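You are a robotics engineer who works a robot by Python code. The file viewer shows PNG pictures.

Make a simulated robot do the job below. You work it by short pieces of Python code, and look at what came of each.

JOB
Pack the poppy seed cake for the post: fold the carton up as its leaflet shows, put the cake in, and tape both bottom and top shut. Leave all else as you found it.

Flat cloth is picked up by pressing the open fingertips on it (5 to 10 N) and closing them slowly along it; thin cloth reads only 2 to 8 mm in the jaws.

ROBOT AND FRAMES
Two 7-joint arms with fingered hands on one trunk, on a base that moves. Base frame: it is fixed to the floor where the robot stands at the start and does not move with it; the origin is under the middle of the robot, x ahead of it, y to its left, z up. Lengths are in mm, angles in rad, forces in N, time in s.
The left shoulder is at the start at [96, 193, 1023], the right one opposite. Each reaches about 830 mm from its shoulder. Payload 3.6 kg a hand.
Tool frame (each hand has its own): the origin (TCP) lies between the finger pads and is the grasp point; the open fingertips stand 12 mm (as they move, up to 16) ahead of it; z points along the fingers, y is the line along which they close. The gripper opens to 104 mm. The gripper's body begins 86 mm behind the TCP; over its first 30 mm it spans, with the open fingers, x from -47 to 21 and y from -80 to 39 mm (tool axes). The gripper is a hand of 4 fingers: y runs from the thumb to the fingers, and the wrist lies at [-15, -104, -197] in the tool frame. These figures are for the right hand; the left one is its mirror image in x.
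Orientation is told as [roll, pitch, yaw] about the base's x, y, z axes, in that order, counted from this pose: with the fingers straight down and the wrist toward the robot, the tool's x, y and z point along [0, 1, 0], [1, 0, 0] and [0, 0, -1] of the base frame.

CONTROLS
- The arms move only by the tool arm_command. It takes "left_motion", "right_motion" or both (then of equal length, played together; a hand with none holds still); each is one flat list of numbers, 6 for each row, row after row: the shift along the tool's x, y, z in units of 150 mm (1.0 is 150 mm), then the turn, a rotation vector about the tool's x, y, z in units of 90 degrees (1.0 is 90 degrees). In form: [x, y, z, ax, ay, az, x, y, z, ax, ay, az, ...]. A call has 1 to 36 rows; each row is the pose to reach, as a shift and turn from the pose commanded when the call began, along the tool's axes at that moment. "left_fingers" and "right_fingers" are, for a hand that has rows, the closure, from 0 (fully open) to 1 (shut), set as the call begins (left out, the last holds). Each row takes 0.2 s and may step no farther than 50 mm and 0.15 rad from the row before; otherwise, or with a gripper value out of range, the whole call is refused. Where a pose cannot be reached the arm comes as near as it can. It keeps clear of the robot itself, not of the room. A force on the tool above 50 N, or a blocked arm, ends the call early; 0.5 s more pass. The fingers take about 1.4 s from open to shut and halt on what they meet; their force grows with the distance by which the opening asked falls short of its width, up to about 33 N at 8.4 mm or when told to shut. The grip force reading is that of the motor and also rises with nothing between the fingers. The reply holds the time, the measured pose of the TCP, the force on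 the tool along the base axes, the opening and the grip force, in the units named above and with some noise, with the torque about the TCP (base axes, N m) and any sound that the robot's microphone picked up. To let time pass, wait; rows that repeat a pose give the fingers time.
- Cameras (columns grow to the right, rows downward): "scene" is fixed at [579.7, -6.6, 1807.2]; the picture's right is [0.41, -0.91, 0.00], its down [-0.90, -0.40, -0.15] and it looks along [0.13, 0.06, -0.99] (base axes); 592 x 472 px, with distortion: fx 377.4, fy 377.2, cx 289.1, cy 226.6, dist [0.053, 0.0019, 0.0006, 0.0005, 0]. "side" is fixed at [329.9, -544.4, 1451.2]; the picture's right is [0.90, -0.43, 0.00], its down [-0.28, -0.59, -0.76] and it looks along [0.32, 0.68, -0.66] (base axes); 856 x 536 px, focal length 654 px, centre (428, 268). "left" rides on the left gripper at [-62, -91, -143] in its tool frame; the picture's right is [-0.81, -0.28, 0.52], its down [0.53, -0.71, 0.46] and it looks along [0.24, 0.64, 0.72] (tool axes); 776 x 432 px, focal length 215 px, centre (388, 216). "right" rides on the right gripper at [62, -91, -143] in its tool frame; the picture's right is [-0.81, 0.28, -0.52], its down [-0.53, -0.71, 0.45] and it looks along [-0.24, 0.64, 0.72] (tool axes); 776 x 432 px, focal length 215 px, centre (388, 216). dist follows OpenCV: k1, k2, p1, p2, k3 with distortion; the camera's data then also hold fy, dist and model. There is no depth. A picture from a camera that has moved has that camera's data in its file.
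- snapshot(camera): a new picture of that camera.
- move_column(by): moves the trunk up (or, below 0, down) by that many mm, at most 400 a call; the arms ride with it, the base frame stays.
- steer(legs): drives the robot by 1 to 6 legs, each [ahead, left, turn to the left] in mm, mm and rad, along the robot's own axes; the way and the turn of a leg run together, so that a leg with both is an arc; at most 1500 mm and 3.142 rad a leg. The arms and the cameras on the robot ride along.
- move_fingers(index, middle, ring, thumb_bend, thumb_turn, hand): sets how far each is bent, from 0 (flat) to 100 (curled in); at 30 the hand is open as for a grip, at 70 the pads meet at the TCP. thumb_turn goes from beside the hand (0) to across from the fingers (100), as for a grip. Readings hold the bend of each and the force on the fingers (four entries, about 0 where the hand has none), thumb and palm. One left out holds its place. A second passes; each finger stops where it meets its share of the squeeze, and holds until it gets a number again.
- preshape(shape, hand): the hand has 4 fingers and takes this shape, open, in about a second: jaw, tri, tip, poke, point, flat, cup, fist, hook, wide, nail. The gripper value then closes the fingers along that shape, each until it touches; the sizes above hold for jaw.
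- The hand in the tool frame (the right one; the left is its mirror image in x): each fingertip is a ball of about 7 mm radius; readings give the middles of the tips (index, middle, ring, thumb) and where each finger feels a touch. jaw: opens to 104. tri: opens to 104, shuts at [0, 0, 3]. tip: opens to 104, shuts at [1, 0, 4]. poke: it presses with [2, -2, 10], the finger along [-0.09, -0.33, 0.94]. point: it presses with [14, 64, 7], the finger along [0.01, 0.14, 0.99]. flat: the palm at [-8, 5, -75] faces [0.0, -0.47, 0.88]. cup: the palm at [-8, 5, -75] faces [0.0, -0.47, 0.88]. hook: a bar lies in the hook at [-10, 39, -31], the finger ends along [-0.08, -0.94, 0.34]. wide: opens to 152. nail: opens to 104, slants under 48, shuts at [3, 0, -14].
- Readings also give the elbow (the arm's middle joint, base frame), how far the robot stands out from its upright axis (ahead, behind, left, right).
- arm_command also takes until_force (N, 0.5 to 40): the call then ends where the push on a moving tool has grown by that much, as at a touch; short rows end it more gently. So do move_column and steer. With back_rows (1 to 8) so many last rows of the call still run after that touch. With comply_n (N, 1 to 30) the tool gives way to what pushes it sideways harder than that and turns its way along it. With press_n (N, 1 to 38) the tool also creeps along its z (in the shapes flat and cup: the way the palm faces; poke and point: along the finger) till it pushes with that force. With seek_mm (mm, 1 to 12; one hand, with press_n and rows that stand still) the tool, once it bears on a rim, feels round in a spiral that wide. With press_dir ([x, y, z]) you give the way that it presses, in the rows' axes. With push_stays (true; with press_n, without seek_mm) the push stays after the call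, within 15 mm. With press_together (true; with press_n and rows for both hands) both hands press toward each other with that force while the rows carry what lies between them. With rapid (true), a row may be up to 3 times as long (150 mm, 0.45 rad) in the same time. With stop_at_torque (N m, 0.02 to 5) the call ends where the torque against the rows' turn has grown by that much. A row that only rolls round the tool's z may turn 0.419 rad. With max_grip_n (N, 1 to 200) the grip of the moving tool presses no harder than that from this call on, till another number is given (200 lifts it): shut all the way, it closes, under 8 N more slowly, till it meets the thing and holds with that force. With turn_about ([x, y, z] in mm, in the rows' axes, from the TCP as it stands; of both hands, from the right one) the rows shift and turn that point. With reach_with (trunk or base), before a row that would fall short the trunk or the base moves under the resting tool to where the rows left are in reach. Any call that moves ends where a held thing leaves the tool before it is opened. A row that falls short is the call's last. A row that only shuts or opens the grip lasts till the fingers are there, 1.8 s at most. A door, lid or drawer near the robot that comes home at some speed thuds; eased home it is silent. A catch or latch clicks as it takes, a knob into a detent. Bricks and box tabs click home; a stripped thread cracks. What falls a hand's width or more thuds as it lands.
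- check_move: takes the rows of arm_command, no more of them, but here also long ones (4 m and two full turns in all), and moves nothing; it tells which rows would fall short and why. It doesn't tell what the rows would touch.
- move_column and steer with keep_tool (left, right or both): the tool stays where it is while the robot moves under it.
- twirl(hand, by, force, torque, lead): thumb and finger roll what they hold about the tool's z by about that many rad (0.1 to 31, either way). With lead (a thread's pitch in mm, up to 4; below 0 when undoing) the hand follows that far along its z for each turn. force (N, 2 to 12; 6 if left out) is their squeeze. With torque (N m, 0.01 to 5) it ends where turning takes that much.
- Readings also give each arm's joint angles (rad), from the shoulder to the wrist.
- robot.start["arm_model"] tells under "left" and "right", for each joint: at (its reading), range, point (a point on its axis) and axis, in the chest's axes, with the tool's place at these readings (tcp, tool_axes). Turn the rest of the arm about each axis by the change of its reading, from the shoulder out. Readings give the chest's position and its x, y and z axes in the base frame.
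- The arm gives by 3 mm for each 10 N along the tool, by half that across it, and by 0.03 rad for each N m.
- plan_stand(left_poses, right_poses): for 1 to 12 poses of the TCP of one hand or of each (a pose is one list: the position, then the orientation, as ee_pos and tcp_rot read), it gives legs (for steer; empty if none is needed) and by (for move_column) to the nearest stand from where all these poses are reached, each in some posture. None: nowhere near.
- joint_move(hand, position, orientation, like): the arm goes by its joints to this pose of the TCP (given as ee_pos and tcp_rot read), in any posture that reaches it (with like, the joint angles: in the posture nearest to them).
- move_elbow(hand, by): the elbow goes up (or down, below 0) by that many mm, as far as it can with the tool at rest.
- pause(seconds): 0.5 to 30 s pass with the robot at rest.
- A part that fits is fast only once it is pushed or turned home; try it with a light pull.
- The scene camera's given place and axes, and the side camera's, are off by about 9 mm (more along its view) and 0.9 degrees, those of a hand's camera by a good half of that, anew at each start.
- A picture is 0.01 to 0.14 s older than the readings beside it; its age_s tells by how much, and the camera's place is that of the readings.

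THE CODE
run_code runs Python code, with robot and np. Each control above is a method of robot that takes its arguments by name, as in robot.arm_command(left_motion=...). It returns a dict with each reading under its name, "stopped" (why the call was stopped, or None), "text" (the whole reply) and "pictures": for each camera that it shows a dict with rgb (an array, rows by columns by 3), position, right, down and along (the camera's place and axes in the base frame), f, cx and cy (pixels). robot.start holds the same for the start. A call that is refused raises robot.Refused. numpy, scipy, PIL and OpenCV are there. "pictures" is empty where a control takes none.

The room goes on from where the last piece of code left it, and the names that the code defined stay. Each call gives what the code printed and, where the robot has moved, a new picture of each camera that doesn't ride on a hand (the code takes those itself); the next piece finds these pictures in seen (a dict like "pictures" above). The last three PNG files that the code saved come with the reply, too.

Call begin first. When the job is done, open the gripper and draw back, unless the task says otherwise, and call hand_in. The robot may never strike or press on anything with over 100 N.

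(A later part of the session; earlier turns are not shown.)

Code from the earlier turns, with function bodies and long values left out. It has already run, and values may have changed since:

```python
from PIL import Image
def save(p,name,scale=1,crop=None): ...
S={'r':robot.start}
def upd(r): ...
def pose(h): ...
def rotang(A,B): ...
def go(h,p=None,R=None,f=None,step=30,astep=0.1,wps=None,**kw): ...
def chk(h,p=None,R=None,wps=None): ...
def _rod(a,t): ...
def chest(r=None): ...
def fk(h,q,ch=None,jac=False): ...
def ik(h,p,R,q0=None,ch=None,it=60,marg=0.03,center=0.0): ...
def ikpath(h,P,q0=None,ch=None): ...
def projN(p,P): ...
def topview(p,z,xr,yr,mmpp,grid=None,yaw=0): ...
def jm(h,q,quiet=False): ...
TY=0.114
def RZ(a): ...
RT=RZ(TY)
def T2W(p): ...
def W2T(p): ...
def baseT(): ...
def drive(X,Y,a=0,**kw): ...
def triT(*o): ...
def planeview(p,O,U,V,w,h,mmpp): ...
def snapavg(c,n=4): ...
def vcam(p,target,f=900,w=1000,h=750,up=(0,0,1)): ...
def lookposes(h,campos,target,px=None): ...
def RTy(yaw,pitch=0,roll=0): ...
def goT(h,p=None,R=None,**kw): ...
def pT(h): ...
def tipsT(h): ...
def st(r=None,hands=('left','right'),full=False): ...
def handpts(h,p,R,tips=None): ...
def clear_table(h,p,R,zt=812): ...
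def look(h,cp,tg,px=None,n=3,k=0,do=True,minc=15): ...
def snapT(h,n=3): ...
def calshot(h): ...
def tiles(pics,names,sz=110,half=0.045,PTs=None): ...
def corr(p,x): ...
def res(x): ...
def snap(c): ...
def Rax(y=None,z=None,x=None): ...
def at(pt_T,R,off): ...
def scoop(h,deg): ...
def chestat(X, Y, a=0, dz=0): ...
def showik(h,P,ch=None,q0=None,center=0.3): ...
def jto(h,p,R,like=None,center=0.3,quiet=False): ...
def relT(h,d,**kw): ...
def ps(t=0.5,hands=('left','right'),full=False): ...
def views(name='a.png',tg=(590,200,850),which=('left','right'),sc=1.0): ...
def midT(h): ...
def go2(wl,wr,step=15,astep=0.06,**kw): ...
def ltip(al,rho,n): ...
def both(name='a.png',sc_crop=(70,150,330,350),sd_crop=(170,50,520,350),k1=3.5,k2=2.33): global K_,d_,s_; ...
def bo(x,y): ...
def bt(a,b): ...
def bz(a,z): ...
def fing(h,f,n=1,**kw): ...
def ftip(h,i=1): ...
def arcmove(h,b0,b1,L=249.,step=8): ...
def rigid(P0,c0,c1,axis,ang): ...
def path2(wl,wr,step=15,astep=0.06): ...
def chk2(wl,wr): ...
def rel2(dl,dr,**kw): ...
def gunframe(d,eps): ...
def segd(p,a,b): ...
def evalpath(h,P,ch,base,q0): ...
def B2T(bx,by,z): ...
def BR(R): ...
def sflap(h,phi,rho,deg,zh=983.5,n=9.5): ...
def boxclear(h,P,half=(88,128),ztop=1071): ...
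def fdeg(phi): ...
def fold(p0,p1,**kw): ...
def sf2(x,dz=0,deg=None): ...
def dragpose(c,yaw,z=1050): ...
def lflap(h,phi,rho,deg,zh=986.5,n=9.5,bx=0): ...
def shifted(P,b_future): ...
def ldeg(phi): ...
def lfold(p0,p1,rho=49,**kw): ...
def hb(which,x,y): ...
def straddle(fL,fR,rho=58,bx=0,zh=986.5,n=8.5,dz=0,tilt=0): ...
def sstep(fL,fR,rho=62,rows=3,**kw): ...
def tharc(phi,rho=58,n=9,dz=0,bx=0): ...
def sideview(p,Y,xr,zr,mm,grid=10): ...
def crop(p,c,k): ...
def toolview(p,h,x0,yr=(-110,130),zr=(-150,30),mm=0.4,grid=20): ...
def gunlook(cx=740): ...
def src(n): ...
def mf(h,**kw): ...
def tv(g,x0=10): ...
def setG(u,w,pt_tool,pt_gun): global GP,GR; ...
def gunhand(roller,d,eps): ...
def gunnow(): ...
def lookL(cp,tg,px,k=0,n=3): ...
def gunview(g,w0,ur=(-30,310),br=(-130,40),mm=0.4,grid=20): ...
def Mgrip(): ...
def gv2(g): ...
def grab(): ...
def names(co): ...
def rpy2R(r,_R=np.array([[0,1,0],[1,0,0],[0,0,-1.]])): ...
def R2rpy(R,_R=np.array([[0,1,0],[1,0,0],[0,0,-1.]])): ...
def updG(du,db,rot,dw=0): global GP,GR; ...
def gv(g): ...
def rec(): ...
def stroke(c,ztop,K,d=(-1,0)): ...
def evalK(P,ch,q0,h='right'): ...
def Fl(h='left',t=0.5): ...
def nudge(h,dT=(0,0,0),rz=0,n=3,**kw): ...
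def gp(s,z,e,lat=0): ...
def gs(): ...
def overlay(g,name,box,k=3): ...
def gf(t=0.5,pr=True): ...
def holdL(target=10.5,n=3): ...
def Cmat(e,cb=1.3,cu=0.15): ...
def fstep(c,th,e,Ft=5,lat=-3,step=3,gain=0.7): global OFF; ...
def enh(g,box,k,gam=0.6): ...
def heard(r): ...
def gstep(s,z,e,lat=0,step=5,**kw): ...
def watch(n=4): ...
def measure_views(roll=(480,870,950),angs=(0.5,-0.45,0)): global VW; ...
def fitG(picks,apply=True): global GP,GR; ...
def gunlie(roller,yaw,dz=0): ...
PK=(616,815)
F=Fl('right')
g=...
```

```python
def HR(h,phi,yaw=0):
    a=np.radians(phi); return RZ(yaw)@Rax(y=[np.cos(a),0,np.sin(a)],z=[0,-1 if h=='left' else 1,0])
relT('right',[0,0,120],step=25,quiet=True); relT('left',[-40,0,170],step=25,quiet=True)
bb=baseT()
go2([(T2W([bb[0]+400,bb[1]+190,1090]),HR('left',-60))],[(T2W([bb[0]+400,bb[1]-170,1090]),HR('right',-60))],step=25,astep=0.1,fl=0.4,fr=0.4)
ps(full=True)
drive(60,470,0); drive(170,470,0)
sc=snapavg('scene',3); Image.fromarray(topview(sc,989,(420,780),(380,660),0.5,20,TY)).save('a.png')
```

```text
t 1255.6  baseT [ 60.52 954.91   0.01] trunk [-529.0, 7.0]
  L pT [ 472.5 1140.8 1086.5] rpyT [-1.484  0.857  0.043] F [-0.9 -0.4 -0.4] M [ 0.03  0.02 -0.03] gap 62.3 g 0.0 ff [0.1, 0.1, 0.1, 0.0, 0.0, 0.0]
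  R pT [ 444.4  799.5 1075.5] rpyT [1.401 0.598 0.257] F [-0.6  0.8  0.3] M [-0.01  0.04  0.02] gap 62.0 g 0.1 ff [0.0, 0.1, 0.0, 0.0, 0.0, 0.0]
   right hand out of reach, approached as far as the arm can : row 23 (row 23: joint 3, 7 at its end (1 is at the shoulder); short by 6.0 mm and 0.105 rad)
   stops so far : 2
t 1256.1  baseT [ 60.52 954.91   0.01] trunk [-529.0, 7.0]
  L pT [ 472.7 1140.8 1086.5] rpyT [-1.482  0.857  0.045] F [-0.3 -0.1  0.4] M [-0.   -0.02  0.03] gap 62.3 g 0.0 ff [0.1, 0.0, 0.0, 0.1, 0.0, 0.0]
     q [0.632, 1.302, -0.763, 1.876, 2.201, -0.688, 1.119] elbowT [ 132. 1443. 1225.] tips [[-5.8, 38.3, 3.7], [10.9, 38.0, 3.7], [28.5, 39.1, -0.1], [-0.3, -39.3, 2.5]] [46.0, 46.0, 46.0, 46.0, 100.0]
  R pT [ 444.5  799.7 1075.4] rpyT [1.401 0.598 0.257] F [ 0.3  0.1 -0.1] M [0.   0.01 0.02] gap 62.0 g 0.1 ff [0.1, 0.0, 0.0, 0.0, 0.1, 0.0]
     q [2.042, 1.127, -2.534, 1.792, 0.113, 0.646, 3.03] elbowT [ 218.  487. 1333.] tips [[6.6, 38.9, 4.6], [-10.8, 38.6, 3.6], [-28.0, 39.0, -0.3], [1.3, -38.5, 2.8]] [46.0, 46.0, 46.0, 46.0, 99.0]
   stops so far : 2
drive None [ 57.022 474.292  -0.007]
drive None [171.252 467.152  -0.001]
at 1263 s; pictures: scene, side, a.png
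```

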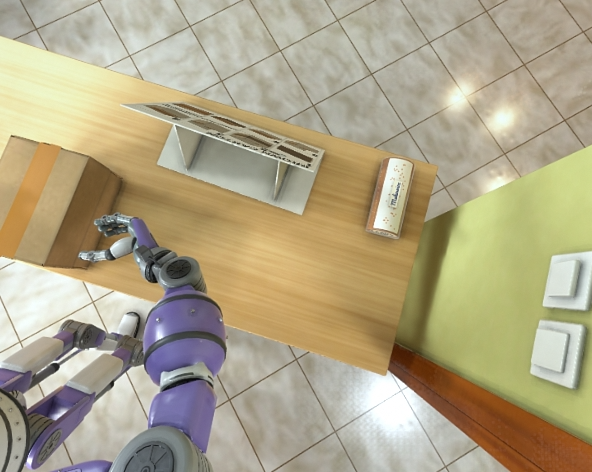

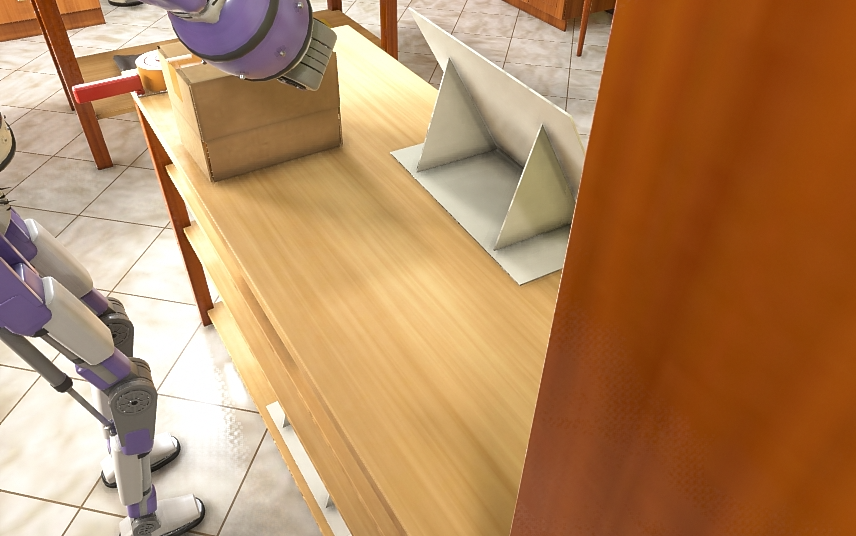

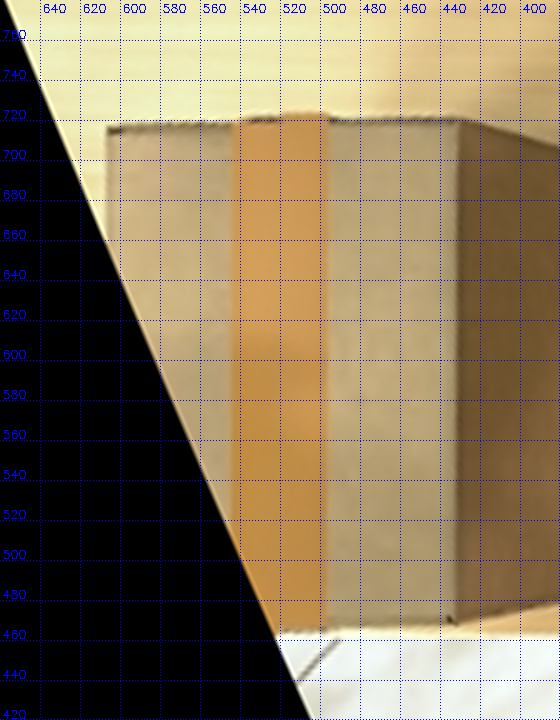

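```python
relT('right',[-40,-20,60],step=25)
qL=np.array(S['r']['left_joint angles']); qR=np.array(S['r']['right_joint angles'])
pt=T2W([540,270,1130]); Rt_=HR('right',-60)
q1,e,a_,pts=ik('right',pt,Rt_,qL,center=0.3); print(q1.round(2),e,a_)
def jsim(h,qa,qb,n=12):
    for t in np.linspace(0,1,n):
        p,R,pts=fk(h,qa+(qb-qa)*t); hp=np.array([np.r_[W2T(x),r_] for x,r_ in handpts(h,p,R)])
        print(round(t,2),W2T(p).round(),'minz',(hp[:,2]-hp[:,3]).min().round(),'maxX',(hp[:,0]+hp[:,3]).max().round(),'elb',W2T(pts[3]).round())
jsim('right',qR,q1)
```

```text
t 1263.5  baseT [171.45 467.13  -0.  ] trunk [-529.0, 7.0]
  R pT [ 551.8  309.8 1076.9] rpyT [1.401 0.597 0.253] F [ 0.3  0.1 -0.9] M [-0.02 -0.03  0.02] gap 62.0 g 0.0 ff [0.0, 0.0, 0.1, 0.0, 0.1, 0.1]
   right hand out of reach, approached as far as the arm can : row 1 (row 1: joint 3, 7 at its end (1 is at the shoulder); short by 21.0 mm and 0.0 rad)
   stops so far : 2
[ 0.21  1.45 -0.29  2.02  2.29 -0.78  1.32] 7.269411014499189e-11 3.456924303977363e-13
0.0 [ 551.  310. 1076.] minz 1013.0 maxX 622.0 elb [ 327.   -2. 1333.]
0.09 [ 586.  327. 1092.] minz 1028.0 maxX 654.0 elb [ 325.   -4. 1311.]
0.18 [ 618.  328. 1103.] minz 1037.0 maxX 680.0 elb [ 319.   -7. 1292.]
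0.27 [ 643.  318. 1106.] minz 1039.0 maxX 698.0 elb [ 310.  -10. 1275.]
0.36 [ 659.  301. 1101.] minz 1033.0 maxX 708.0 elb [ 298.  -13. 1261.]
0.45 [ 665.  282. 1093.] minz 1024.0 maxX 708.0 elb [ 284.  -16. 1251.]
0.55 [ 661.  266. 1083.] minz 1014.0 maxX 702.0 elb [ 270.  -20. 1245.]
0.64 [ 648.  255. 1076.] minz 1008.0 maxX 686.0 elb [ 256.  -23. 1242.]
0.73 [ 627.  251. 1075.] minz 1007.0 maxX 664.0 elb [ 242.  -27. 1243.]
0.82 [ 602.  253. 1084.] minz 1015.0 maxX 638.0 elb [ 229.  -30. 1247.]
0.91 [ 572.  260. 1102.] minz 1032.0 maxX 613.0 elb [ 219.  -33. 1254.]
1.0 [ 540.  270. 1130.] minz 1057.0 maxX 586.0 elb [ 211.  -35. 1262.]
at 1263 s; pictures: scene, side
```

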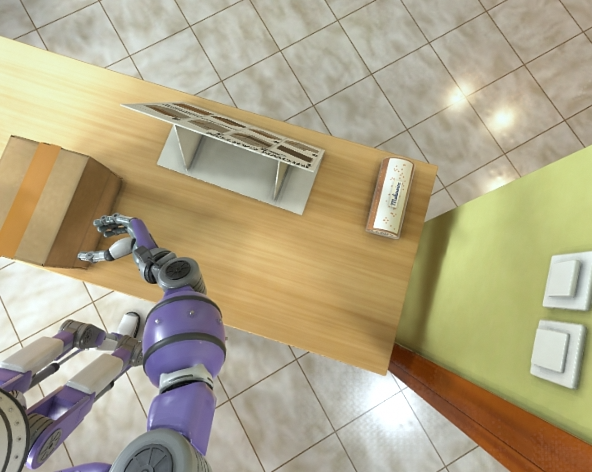

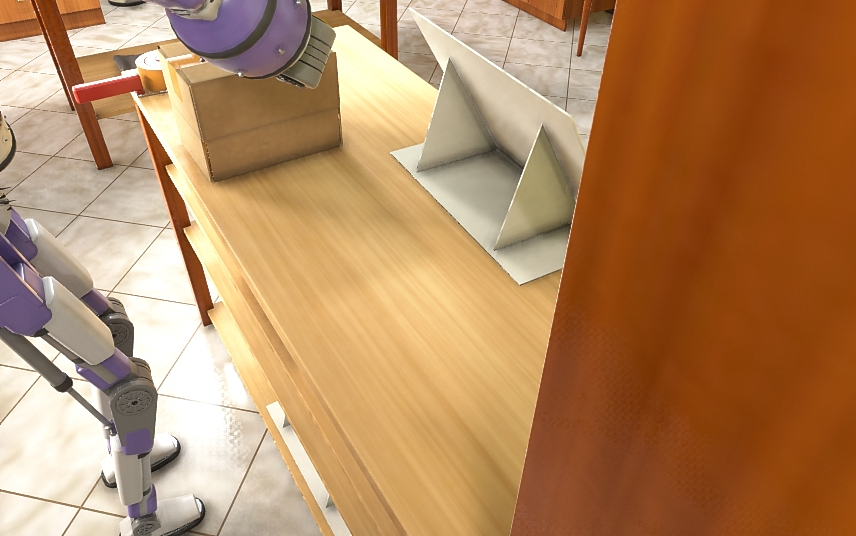

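```python
jto('right',pt,Rt_,like=q1,center=0.0)
def hold2(c,phi,half,yaw=0,closure_half=38.5):
    out=[]
    for h,s in (('left',1),('right',-1)):
        R=HR(h,phi,yaw); sx=1 if h=='left' else -1
        pt_=np.array(c,float)+s*half*np.array([-np.sin(yaw),np.cos(yaw),0])
        out.append(at(pt_,R,[sx*4,0,11]))
    return out
T1=[((594,519,937),-90,87.5),((590,500,1005),-90,87.5),((575,440,1020),-60,87.5),((565,410,1020),-30,87.5),((560,400,980),0,87.5),((560,400,927.5),0,87.5),((560,400,927.5),0,120),
    ((560,400,927.5),-60,120),((560,400,927.5),-120,120),((560,400,927.5),-120,87.5),((565,400,965),-120,87.5),((580,400,965),-75,87.5),((590,400,920),-30,87.5),((590,400,852),-30,87.5),((590,400,852),-30,125)]
for X,Y in ((171,467),(200,430)):
    ch=chestat(X,Y,0); print(X,Y)
    for i,h in enumerate(('left','right')):
        showik(h,[hold2(c,phi,hf)[i] for c,phi,hf in T1],ch)
```

```text
t 1267.3  baseT [171.45 467.13  -0.  ] trunk [-529.0, 7.0]
  R pT [ 539.3  270.9 1130.7] rpyT [ 1.565  1.045 -0.001] F [-0.2 -0.8 -0.1] M [-0.   -0.01  0.  ] gap 62.0 g 0.1 ff [0.1, 0.0, 0.1, 0.0, 0.0, 0.0]
     q [0.243, 1.442, -0.325, 2.014, 2.285, -0.787, 1.323] elbowT [ 213.  -36. 1263.] tips [[6.6, 38.9, 4.6], [-10.8, 38.6, 3.6], [-28.0, 39.0, -0.3], [1.3, -38.5, 2.8]] [46.0, 46.0, 46.0, 46.0, 99.0]
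   stops so far : 2
171 467
l err 0.0 0.0 q [ 0.63  0.78 -0.68  1.33  1.86 -1.25  1.58] elb [ 307.  867. 1112.] wr [ 583.  815. 1041.]
l err 0.0 0.0 q [ 0.65  0.86 -0.64  1.56  1.85 -1.25  1.81] elb [ 304.  884. 1130.] wr [ 579.  796. 1109.]
l err 0.0 0.0 q [ 0.42  0.83 -0.53  1.89  1.56 -0.86  1.65] elb [ 262.  879. 1101.] wr [ 513.  736. 1105.]
l err 0.0 0.0 q [ 0.22  0.72 -0.47  1.96  1.46 -0.53  1.16] elb [ 221.  855. 1067.] wr [ 469.  706. 1063.]
l err 0.0 0.0 q [ 0.02  0.21 -0.09  1.7   1.79 -0.81 -0.02] elb [ 169.  723. 1002.] wr [456. 696. 969.]
l err 0.0 0.0 q [ 0.05  0.12 -0.03  1.49  1.84 -0.92 -0.23] elb [178. 697. 998.] wr [456. 696. 917.]
l err 0.0 0.0 q [ 0.05  0.14  0.05  1.47  1.84 -1.   -0.22] elb [179. 705. 999.] wr [456. 728. 917.]
l err 0.0 0.0 q [ 0.2   0.52 -0.3   1.7   1.41 -1.    1.36] elb [ 221.  807. 1035.] wr [ 498.  728. 1013.]
l err 0.0 0.0 q [ 0.73  0.63 -0.84  1.28  1.89 -1.41  2.07] elb [ 341.  826. 1098.] wr [ 603.  728. 1023.]
l err 0.0 0.0 q [ 0.76  0.6  -0.92  1.3   1.9  -1.34  2.11] elb [ 350.  815. 1098.] wr [ 603.  696. 1023.]
l err 0.0 0.0 q [ 0.83  0.65 -0.96  1.4   1.95 -1.32  2.2 ] elb [ 357.  830. 1116.] wr [ 608.  696. 1061.]
l err 0.0 0.0 q [ 0.58  0.73 -0.78  1.7   1.58 -0.89  1.79] elb [ 301.  852. 1094.] wr [ 542.  696. 1063.]
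l err 0.0 0.0 q [ 0.21  0.42 -0.38  1.55  1.64 -0.67  0.64] elb [ 223.  778. 1022.] wr [494. 696. 963.]
l err 0.0 0.0 q [ 0.22  0.22 -0.21  1.25  1.66 -0.83  0.31] elb [ 228.  722. 1006.] wr [494. 696. 895.]
l err 0.0 0.0 q [ 0.21  0.23 -0.1   1.22  1.65 -0.94  0.28] elb [ 227.  728. 1007.] wr [494. 733. 895.]
r err 0.0 0.0 q [ 0.65  0.64 -0.75  1.45  1.68 -1.12  1.81] elb [ 323.  105. 1088.] wr [ 583.  223. 1041.]
r err 0.0 0.0 q [ 0.7   0.77 -0.73  1.64  1.74 -1.16  1.96] elb [ 322.   72. 1117.] wr [ 579.  204. 1109.]
r err 0.0 0.0 q [ 0.33  0.88 -0.38  1.83  1.7  -0.94  1.48] elb [ 243.   41. 1110.] wr [ 513.  144. 1105.]
r err 0.0 0.0 q [ 0.04  0.6   0.03  1.83  1.71 -0.96  0.82] elb [ 180.   97. 1051.] wr [ 469.  114. 1063.]
r err 0.0 0.0 q [ 0.06  0.26  0.27  1.55  1.86 -1.19 -0.04] elb [ 181.  186. 1008.] wr [456. 104. 969.]
r err 0.0 0.0 q [ 0.11  0.22  0.28  1.32  1.87 -1.26 -0.22] elb [ 197.  198. 1005.] wr [456. 104. 917.]
r err 0.0 0.0 q [ 0.15  0.26  0.33  1.25  1.88 -1.33 -0.24] elb [ 206.  185. 1010.] wr [456.  72. 917.]
r err 0.0 0.0 q [ 0.17  0.65 -0.07  1.49  1.67 -1.22  1.07] elb [ 213.   88. 1059.] wr [ 498.   72. 1012.]
r err 0.0 0.0 q [ 0.78  0.79 -0.85  1.04  2.02 -1.61  1.79] elb [ 333.   69. 1130.] wr [ 603.   72. 1023.]
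r err 0.0 0.0 q [ 0.77  0.77 -0.88  1.13  2.02 -1.54  1.86] elb [ 334.   73. 1126.] wr [ 603.  104. 1023.]
r err 0.0 0.0 q [ 0.82  0.83 -0.9   1.23  2.08 -1.53  1.94] elb [ 334.   58. 1143.] wr [ 608.  104. 1061.]
r err 0.0 0.0 q [ 0.42  0.85 -0.46  1.55  1.81 -1.13  1.45] elb [ 262.   48. 1109.] wr [ 542.  104. 1063.]
r err 0.0 0.0 q [ 0.17  0.43  0.03  1.39  1.72 -1.08  0.45] elb [ 214.  145. 1026.] wr [494. 104. 963.]
r err 0.0 0.0 q [ 0.27  0.31  0.1   1.06  1.68 -1.17  0.18] elb [ 242.  178. 1018.] wr [494. 104. 895.]
r err 0.0 0.0 q [ 0.31  0.34  0.17  0.95  1.68 -1.26  0.13] elb [ 255.  165. 1025.] wr [494.  67. 895.]
200 430
l err 0.0 0.0 q [ 0.52  0.88 -0.6   1.38  1.91 -1.27  1.52] elb [ 307.  852. 1120.] wr [ 583.  815. 1041.]
l err 0.0 0.0 q [ 0.52  0.95 -0.53  1.62  1.9  -1.27  1.74] elb [ 300.  869. 1138.] wr [ 579.  796. 1109.]
l err 0.0 0.0 q [ 0.24  0.9  -0.37  1.95  1.64 -0.88  1.56] elb [ 252.  861. 1110.] wr [ 513.  736. 1105.]
l err 0.0 0.0 q [ 0.01  0.71 -0.24  2.02  1.56 -0.64  1.01] elb [ 203.  820. 1065.] wr [ 469.  706. 1063.]
l err 0.0 0.0 q [-0.08  0.22  0.04  1.76  1.81 -0.92 -0.04] elb [ 168.  692. 1006.] wr [456. 696. 969.]
l err 0.0 0.0 q [-0.04  0.15  0.07  1.55  1.85 -1.01 -0.23] elb [ 180.  670. 1000.] wr [456. 696. 917.]
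l err 0.0 0.0 q [-0.03  0.17  0.15  1.52  1.87 -1.1  -0.22] elb [ 183.  678. 1001.] wr [456. 728. 917.]
l err 0.0 0.0 q [ 0.07  0.58 -0.2   1.76  1.48 -1.04  1.29] elb [ 217.  789. 1043.] wr [ 498.  728. 1013.]
l err 0.0 0.0 q [ 0.64  0.75 -0.81  1.39  1.93 -1.41  2.04] elb [ 341.  820. 1105.] wr [ 603.  728. 1023.]
l err 0.0 0.0 q [ 0.68  0.72 -0.89  1.42  1.93 -1.33  2.09] elb [ 350.  812. 1104.] wr [ 603.  696. 1023.]
l err 0.0 0.0 q [ 0.75  0.78 -0.93  1.51  1.99 -1.32  2.17] elb [ 357.  826. 1123.] wr [ 608.  696. 1061.]
l err 0.0 0.0 q [ 0.46  0.85 -0.7   1.79  1.65 -0.88  1.72] elb [ 297.  844. 1106.] wr [ 542.  696. 1063.]
l err 0.0 0.0 q [ 0.08  0.45 -0.24  1.63  1.67 -0.75  0.59] elb [ 217.  752. 1024.] wr [494. 696. 963.]
l err 0.0 0.0 q [ 0.11  0.26 -0.11  1.33  1.67 -0.91  0.29] elb [ 227.  699. 1005.] wr [494. 696. 895.]
l err 0.0 0.0 q [ 0.12  0.27 -0.    1.29  1.67 -1.02  0.26] elb [ 229.  705. 1007.] wr [494. 733. 895.]
r err 0.0 0.0 q [ 0.61  0.64 -0.81  1.6   1.61 -1.03  1.94] elb [ 342.   68. 1082.] wr [ 583.  223. 1041.]
r err 0.0 0.0 q [ 0.66  0.77 -0.78  1.78  1.66 -1.07  2.09] elb [ 344.   36. 1111.] wr [ 579.  204. 1109.]
r err 0.0 0.0 q [ 0.33  0.95 -0.52  1.98  1.62 -0.78  1.62] elb [ 267.   -7. 1122.] wr [ 513.  144. 1105.]
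r err 0.0 0.0 q [-0.05  0.7  -0.09  1.98  1.7  -0.76  0.88] elb [ 190.   39. 1067.] wr [ 469.  114. 1063.]
r err 0.0 0.0 q [-0.06  0.24  0.2   1.7   1.86 -1.09 -0.04] elb [ 174.  159. 1007.] wr [456. 104. 969.]
r err 0.0 0.0 q [-0.01  0.18  0.22  1.48  1.88 -1.17 -0.22] elb [ 188.  174. 1002.] wr [456. 104. 917.]
r err 0.0 0.0 q [ 0.02  0.21  0.28  1.42  1.89 -1.24 -0.22] elb [ 195.  163. 1005.] wr [456.  72. 917.]
r err 0.0 0.0 q [ 0.05  0.63 -0.07  1.67  1.61 -1.13  1.15] elb [ 212.   55. 1054.] wr [ 498.   72. 1012.]
r err 0.0 0.0 q [ 0.65  0.83 -0.79  1.29  2.   -1.5   1.91] elb [ 334.   22. 1120.] wr [ 603.   72. 1023.]
r err 0.0 0.0 q [ 0.67  0.81 -0.85  1.35  2.   -1.42  1.97] elb [ 340.   27. 1117.] wr [ 603.  104. 1023.]
r err 0.0 0.0 q [ 0.72  0.87 -0.87  1.44  2.05 -1.42  2.05] elb [ 343.   14. 1135.] wr [ 608.  104. 1061.]
r err 0.0 0.0 q [ 0.35  0.89 -0.51  1.72  1.77 -1.    1.56] elb [ 275.    4. 1111.] wr [ 542.  104. 1063.]
r err 0.0 0.0 q [ 0.06  0.43 -0.04  1.56  1.71 -0.96  0.5 ] elb [ 211.  109. 1023.] wr [494. 104. 963.]
r err 0.0 0.0 q [ 0.13  0.29  0.04  1.25  1.69 -1.07  0.24] elb [ 232.  148. 1009.] wr [494. 104. 895.]
r err 0.0 0.0 q [ 0.16  0.31  0.12  1.18  1.69 -1.16  0.2 ] elb [ 240.  138. 1013.] wr [494.  67. 895.]
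at 1267 s; pictures: scene, side
```

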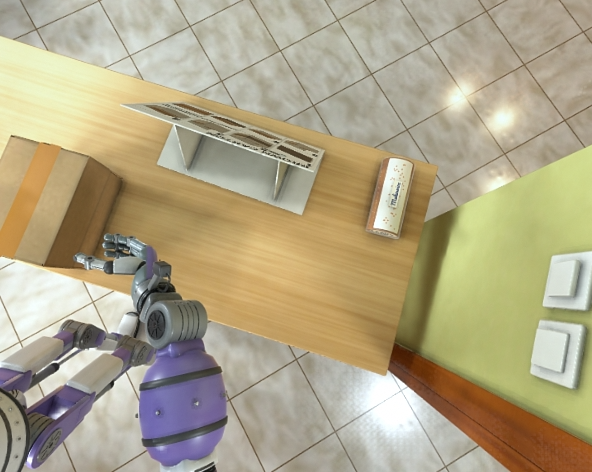

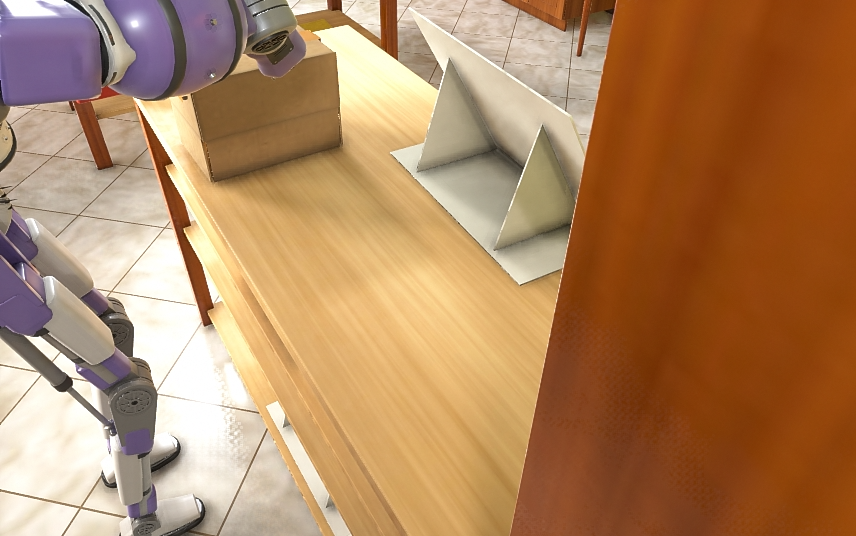

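```python
drive(190,430,0)
def goH(lst,**kw):
    W=[hold2(*a) for a in lst]; return go2([w[0] for w in W],[w[1] for w in W],quiet=True,**kw)
def F2(t=0.5):
    r=upd(robot.pause(seconds=t)); FL=RT.T@np.array(r['left_mean force']); FR=RT.T@np.array(r['right_mean force'])
    print('L',pT('left').round(1),FL.round(1),r['left_finger forces'][:5],'| R',pT('right').round(1),FR.round(1),r['right_finger forces'][:5]); return FL,FR
c1=(594,519,937)
goH([((594,519,1080),-90,135,0.005),(c1,-90,125,0.005)],step=20,astep=0.08)
F2(); print(tipsT('left').round().tolist(),tipsT('right').round().tolist())
goH([(c1,-90,93,0.005)],step=8); F2()
half=90
for i in range(7):
    goH([(c1,-90,half,0.005)],step=2); FL,FR=F2(); sq=(FL[1]-FR[1])/2
    if sq>5: break
    half-=1.5 if sq>0.5 else 2
print(half)
both()
```

```text
drive None [186.51  429.874   0.001]
L [597.4 656.2 937.7] [-0.1  0.1  0.2] [0.0, 0.0, 0.0, 0.1, 0.0] | R [597.3 383.6 937.2] [-0.1  0.1  0.1] [0.0, 0.0, 0.0, 0.1, 0.0]
[[603.0, 652.0, 899.0], [587.0, 652.0, 900.0], [569.0, 656.0, 899.0], [598.0, 654.0, 977.0]] [[604.0, 388.0, 898.0], [587.0, 387.0, 899.0], [569.0, 383.0, 898.0], [599.0, 386.0, 976.0]]
L [598.9 623.5 936. ] [-0.1  0.1  0.3] [0.0, 0.1, 0.0, 0.1, 0.0] | R [599.4 415.8 937.3] [ 0.1 -0.2  0.2] [0.0, 0.0, 0.0, 0.0, 0.0]
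L [597.5 620.5 936.5] [0.3 0.4 0.6] [0.1, 0.9, 0.1, 0.0, 0.0] | R [596.8 418.1 936.5] [-0.2 -0.3 -0.1] [0.0, 0.3, 0.0, 0.1, 0.2]
L [597.3 618.6 938.1] [0.1 4.4 0.5] [0.0, 3.7, 0.0, 0.0, 0.5] | R [600.3 417.7 936.4] [ 0.4 -4.8 -0.5] [0.1, 4.1, 0.0, 0.0, 0.5]
L [596.6 618.5 936. ] [0.5 9.6 1.7] [0.6, 5.8, 0.0, 0.0, 2.7] | R [599.2 418.  937. ] [ 0.5 -9.7 -0.7] [0.1, 7.0, 0.0, 0.0, 2.5]
86.5
at 1279 s; pictures: scene, side, a.png
```

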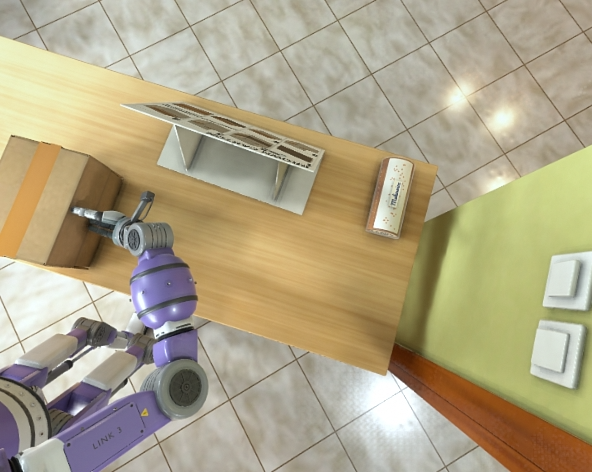

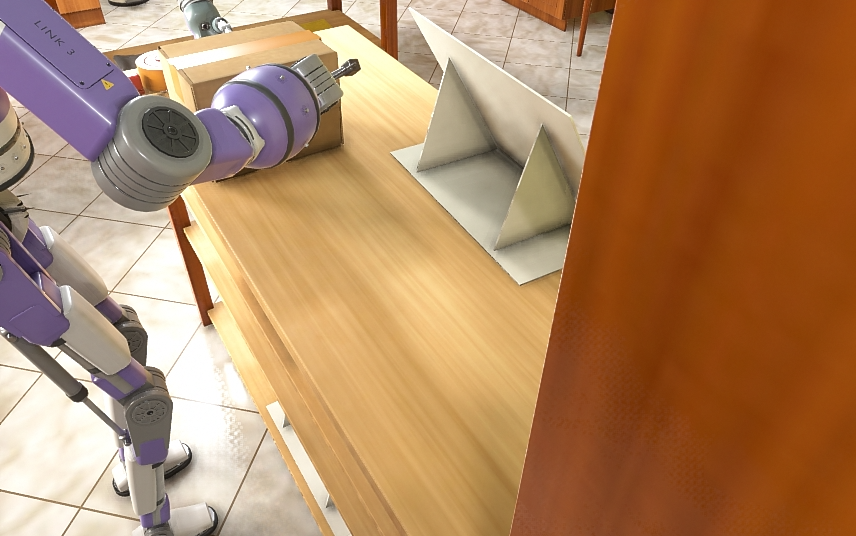

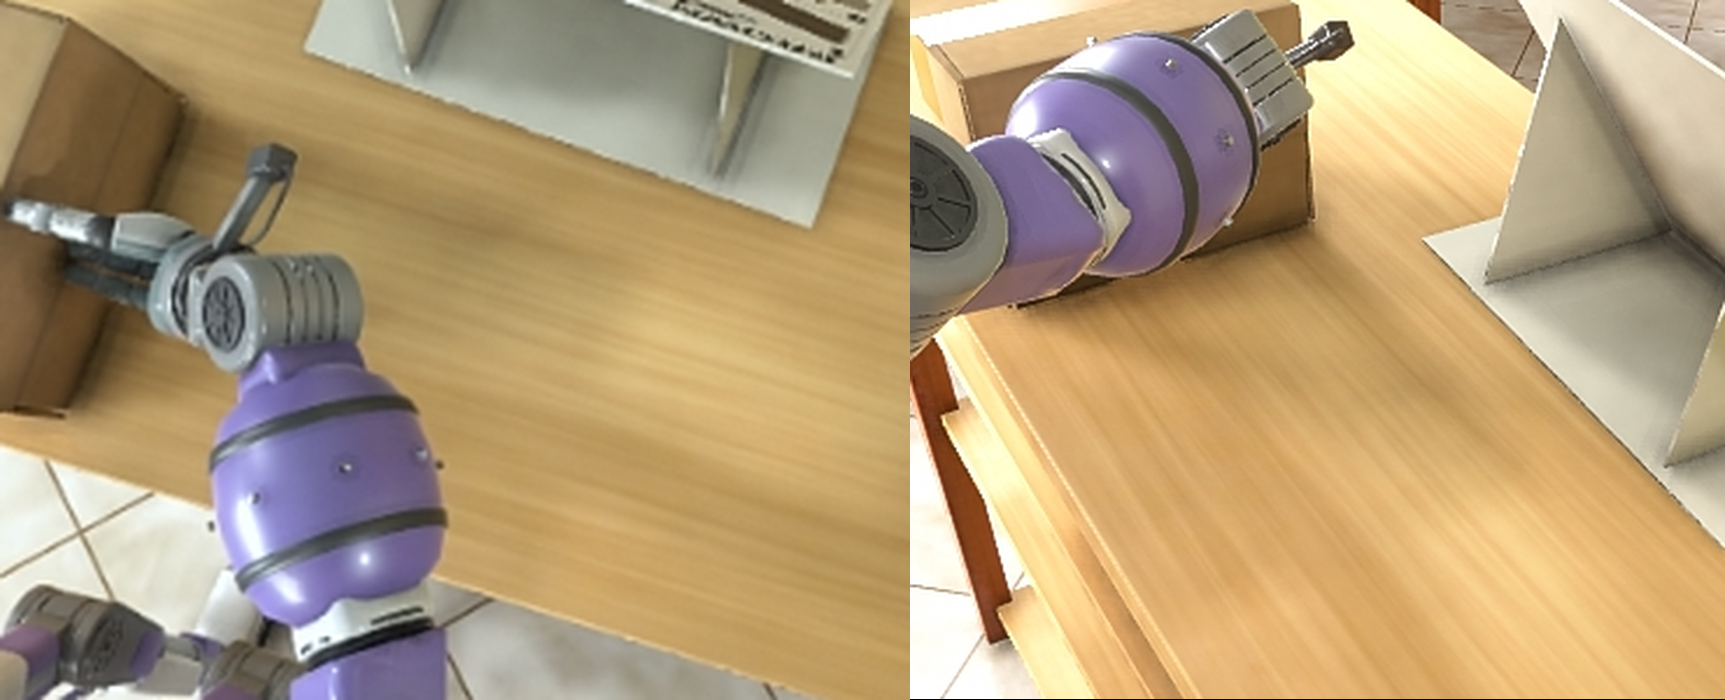

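```python
def turn2(c0_,seq,ax=(0,1,0),step=12,astep=0.05,ref=None):
    L_,R_=ref or (pose('left'),pose('right'))
    wl=[rigid(L_,np.array(c0_,float),np.array(c,float),list(ax),np.radians(a)) for c,a in seq]; wr=[rigid(R_,np.array(c0_,float),np.array(c,float),list(ax),np.radians(a)) for c,a in seq]
    return wl,wr
REF=(pose('left'),pose('right'))
seq=[((592,515,965),0),((588,490,1010),0),((578,440,1020),-30),((568,395,1020),-60),((562,370,990),-90),((562,370,945),-90)]
wl,wr=turn2(c1,seq,ax=(-0.005,1,0),ref=REF)
print(chk2(wl,wr))
go2(wl[:1],wr[:1],step=6,quiet=True); FL,FR=F2()
if FL[1]>4:
    go2(wl[1:2],wr[1:2],step=10,quiet=True); FL,FR=F2()
if FL[1]>4:
    go2(wl[2:4],wr[2:4],step=10,astep=0.05,quiet=True); FL,FR=F2()
if FL[1]>4:
    go2(wl[4:],wr[4:],step=10,astep=0.05,quiet=True); FL,FR=F2()
both(sc_crop=(0,110,260,310),sd_crop=(110,0,460,300))
```

```text
every row is in reach
left 
L [595.6 613.9 964. ] [0.1 9.1 0.2] [0.3, 6.3, 0.0, 0.1, 3.6] | R [597.1 414.2 963.3] [ 0.1 -8.9 -0.6] [0.1, 6.8, 0.1, 0.0, 3.4]
L [ 589.5  589.8 1010.1] [ 0.1  7.  -0.4] [3.5, 3.7, 0.0, 0.0, 0.0] | R [ 594.8  390.4 1010. ] [-0.1 -7.2 -0.4] [0.5, 6.5, 0.0, 0.0, 0.0]
L [ 571.5  494.1 1022.5] [ 0.2  6.1 -0.7] [0.8, 5.6, 0.0, 0.0, 0.0] | R [ 569.1  293.9 1024.5] [ 0.3 -5.6 -1. ] [0.0, 6.3, 0.0, 0.0, 0.1]
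L [561.7 468.  949.5] [-0.1  5.8 -0.5] [0.0, 5.6, 0.0, 0.0, 0.0] | R [561.9 268.1 949.9] [ 0.3 -5.6 -0.1] [2.6, 2.9, 0.1, 0.0, 0.0]
at 1293 s; pictures: scene, side, a.png
```

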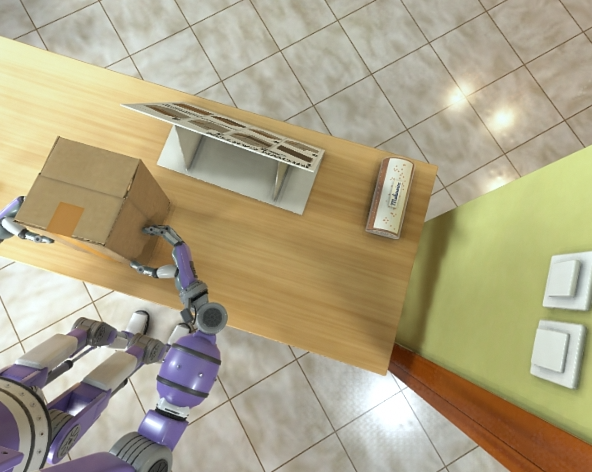

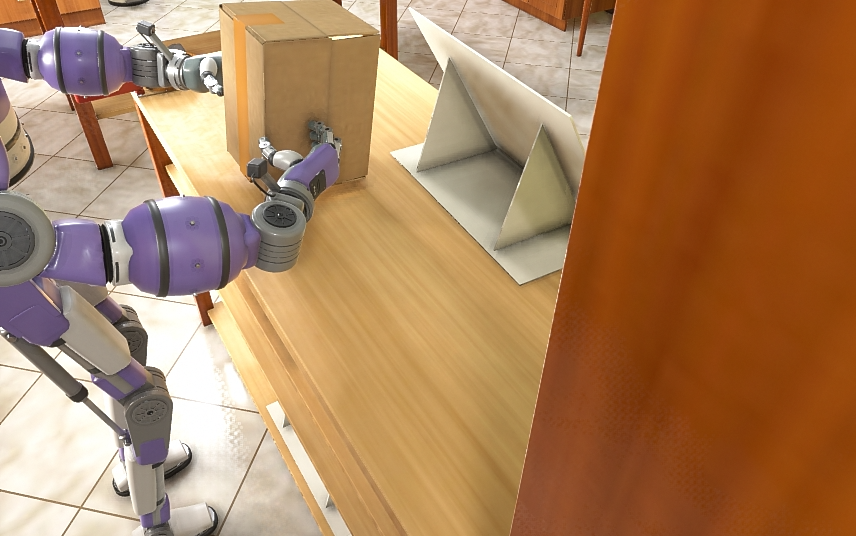

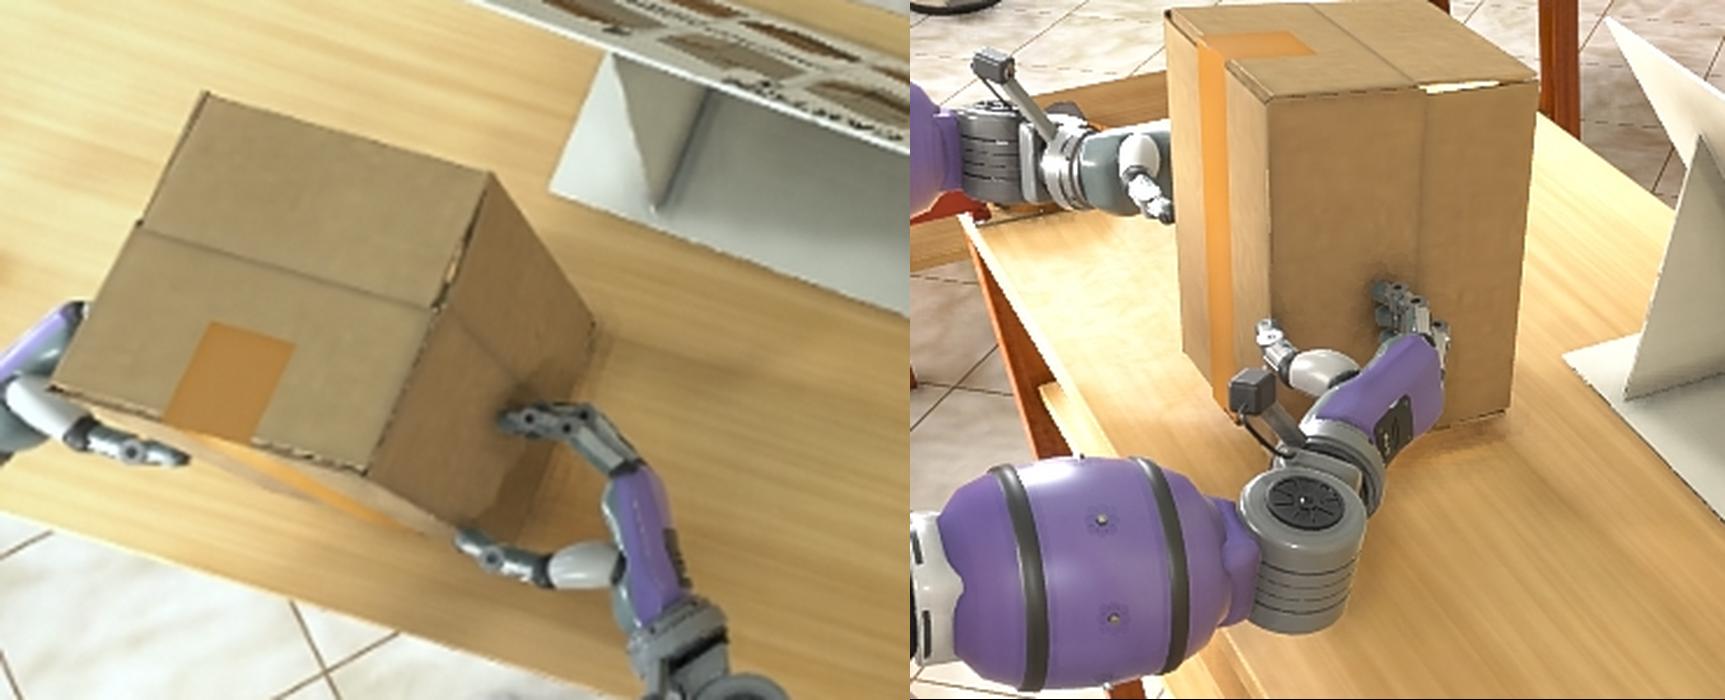

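```python
print('NL',bt((52,386),(1166,12))); print('NR',bt((368,472),(1268,98))); print('FR',bt((490,172),(1537,77))); print('FRb',bt((597,320),(1508,412)))
print(tipsT('left').round().tolist(),tipsT('right').round().tolist())
F2()
```

```text
NL (array([ 544.6,  452.3, 1090. ]), [1.7, 1.7])
NR (array([ 547.8,  278.2, 1092.6]), [2.3, 2.3])
FR (array([ 729.4,  286.4, 1067.9]), [1.3, 1.3])
FRb (array([697.1, 290.4, 820.3]), [0.4, 0.4])
[[600.0, 465.0, 955.0], [602.0, 465.0, 937.0], [599.0, 468.0, 922.0], [522.0, 465.0, 950.0]] [[601.0, 271.0, 956.0], [602.0, 272.0, 938.0], [601.0, 268.0, 922.0], [523.0, 271.0, 950.0]]
L [562.7 468.3 948.8] [-0.1  5.8 -1.1] [0.0, 5.9, 0.0, 0.0, 0.0] | R [561.9 268.  950.2] [-0.3 -5.5 -0. ] [4.0, 1.9, 0.1, 0.1, 0.1]
at 1294 s; pictures: scene, side
```

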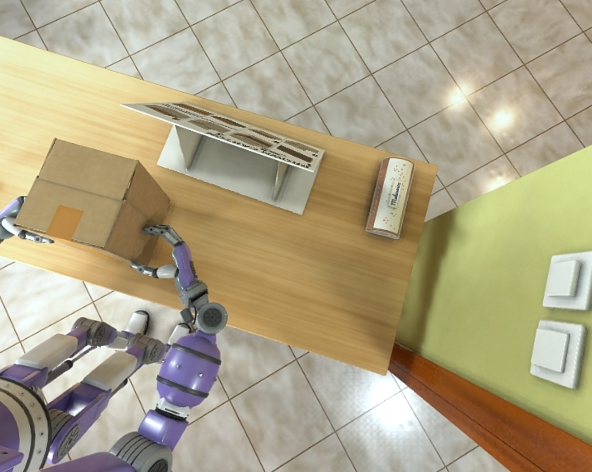

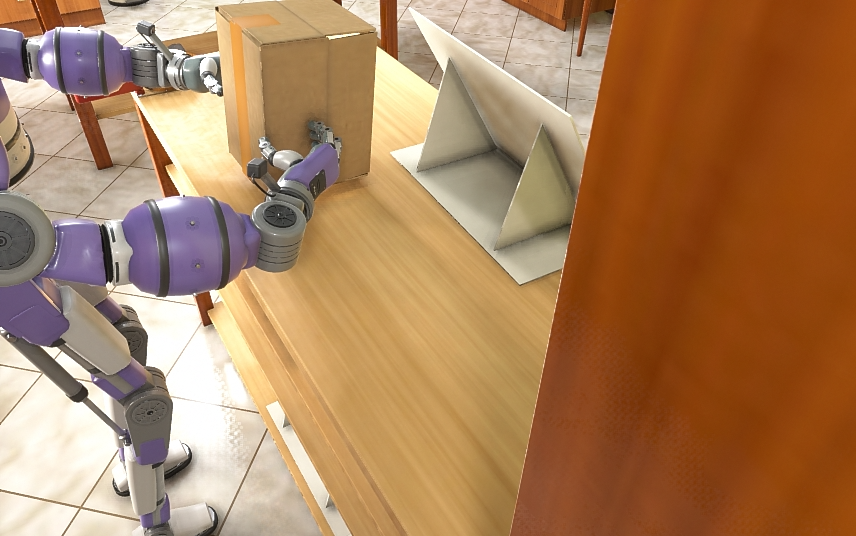

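```python
tot=0
for d in (14,6,5,4,3,2,2,2,2):
    rel2([0,0,-d],[0,0,-d],step=2.5,quiet=True); tot+=d; FL,FR=F2()
    if FL[2]+FR[2]>1.2 or FL[1]<2.5: break
print(tot)
both(sc_crop=(0,110,260,310),sd_crop=(110,0,460,300))
```

```text
L [561.5 468.7 934.8] [-0.2  6.2 -1.1] [0.0, 6.0, 0.1, 0.1, 0.0] | R [562.  268.7 935.6] [-0.3 -6.5 -0.8] [1.7, 3.9, 0.0, 0.0, 0.4]
L [561.2 468.5 929.4] [ 0.4  6.2 -0.4] [0.0, 6.2, 0.0, 0.0, 0.0] | R [563.3 268.1 929.7] [-0.8 -6.6 -0.6] [0.0, 5.8, 0.0, 0.0, 0.7]
L [562.  468.8 924.5] [ 0.7  6.1 -0.1] [0.1, 6.9, 0.0, 0.0, 0.0] | R [563.  269.2 925.4] [-0.6 -6.8  0.1] [1.0, 4.4, 0.0, 0.0, 1.2]
L [561.4 469.8 919.7] [0.3 6.5 0.1] [0.0, 6.6, 0.0, 0.0, 0.1] | R [563.6 270.1 921.9] [-0.1 -6.2 -0. ] [3.3, 2.2, 0.1, 0.0, 0.9]
L [560.9 468.9 917.1] [-0.7  6.7  2.7] [0.0, 6.1, 0.1, 0.1, 0.0] | R [562.4 268.3 918.4] [ 0.6 -8.8  1.5] [1.6, 6.3, 0.0, 0.0, 0.4]
32
at 1302 s; pictures: scene, side, a.png
```

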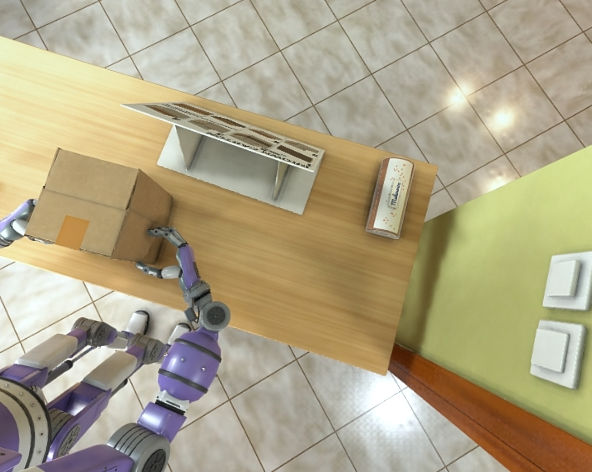

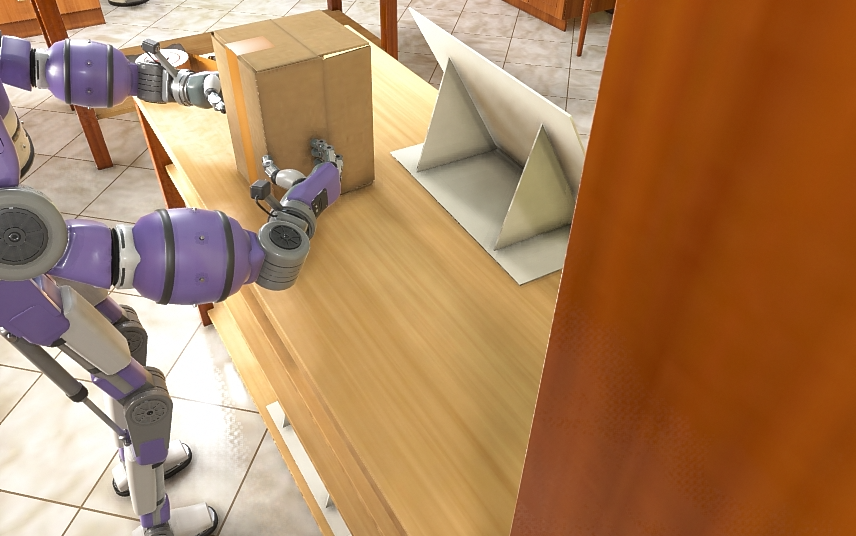

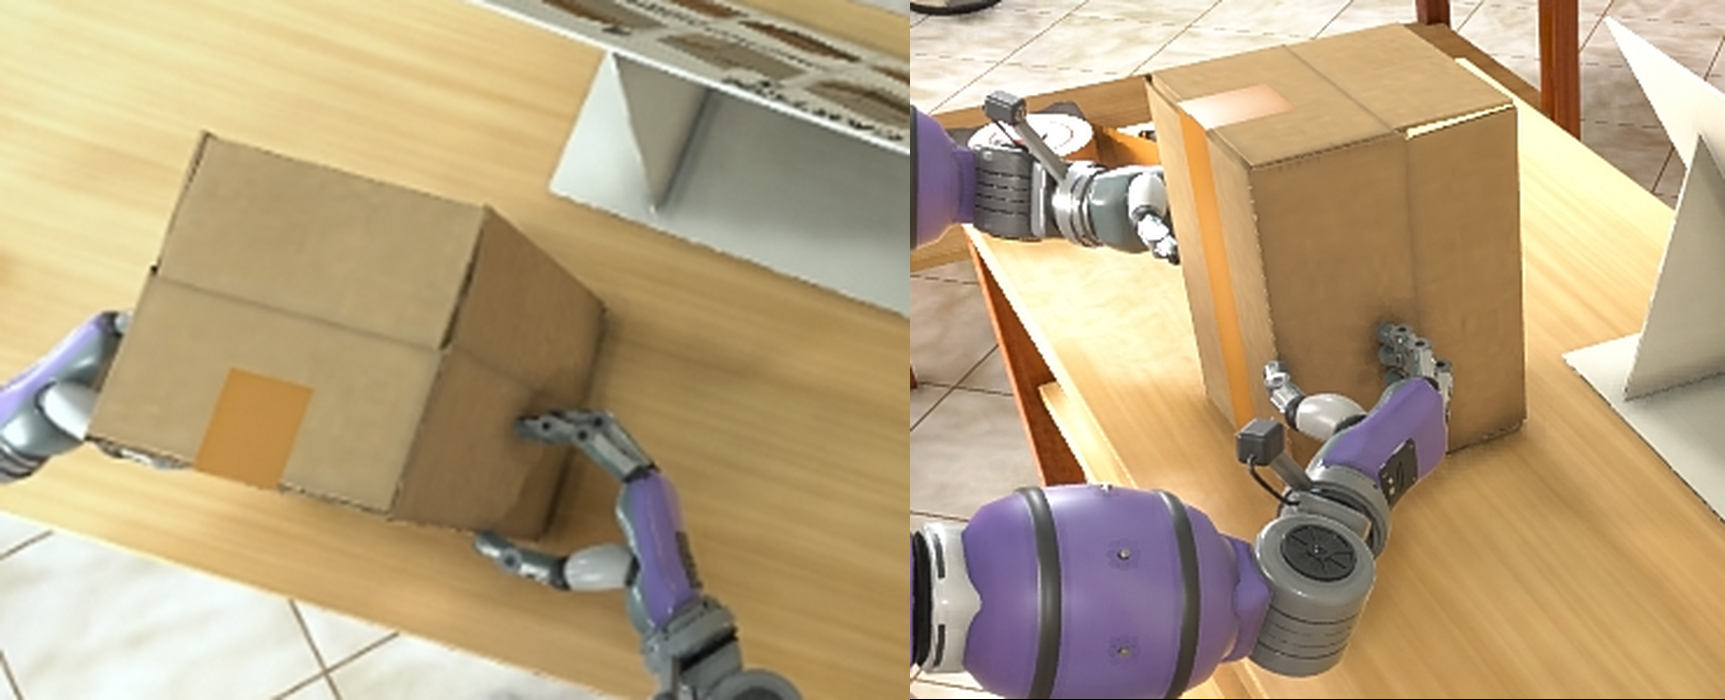

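```python
rel2([0,6,1],[0,-6,1],step=1.5,quiet=True); rel2([0,30,8],[0,-30,8],step=8,quiet=True); F2(1)
sc=snapavg('scene',3); Image.fromarray(topview(sc,1055,(460,760),(240,500),0.4,20,TY)).save('b.png')
both(sc_crop=(0,110,260,310),sd_crop=(110,0,460,300))
```

```text
L [560.2 501.9 926.2] [-0.1 -0.4 -0. ] [0.0, 0.0, 0.0, 0.0, 0.0] | R [561.4 235.3 926.4] [-0.  -0.  -0.2] [0.0, 0.1, 0.0, 0.0, 0.1]
at 1306 s; pictures: scene, side, b.png, a.png
```

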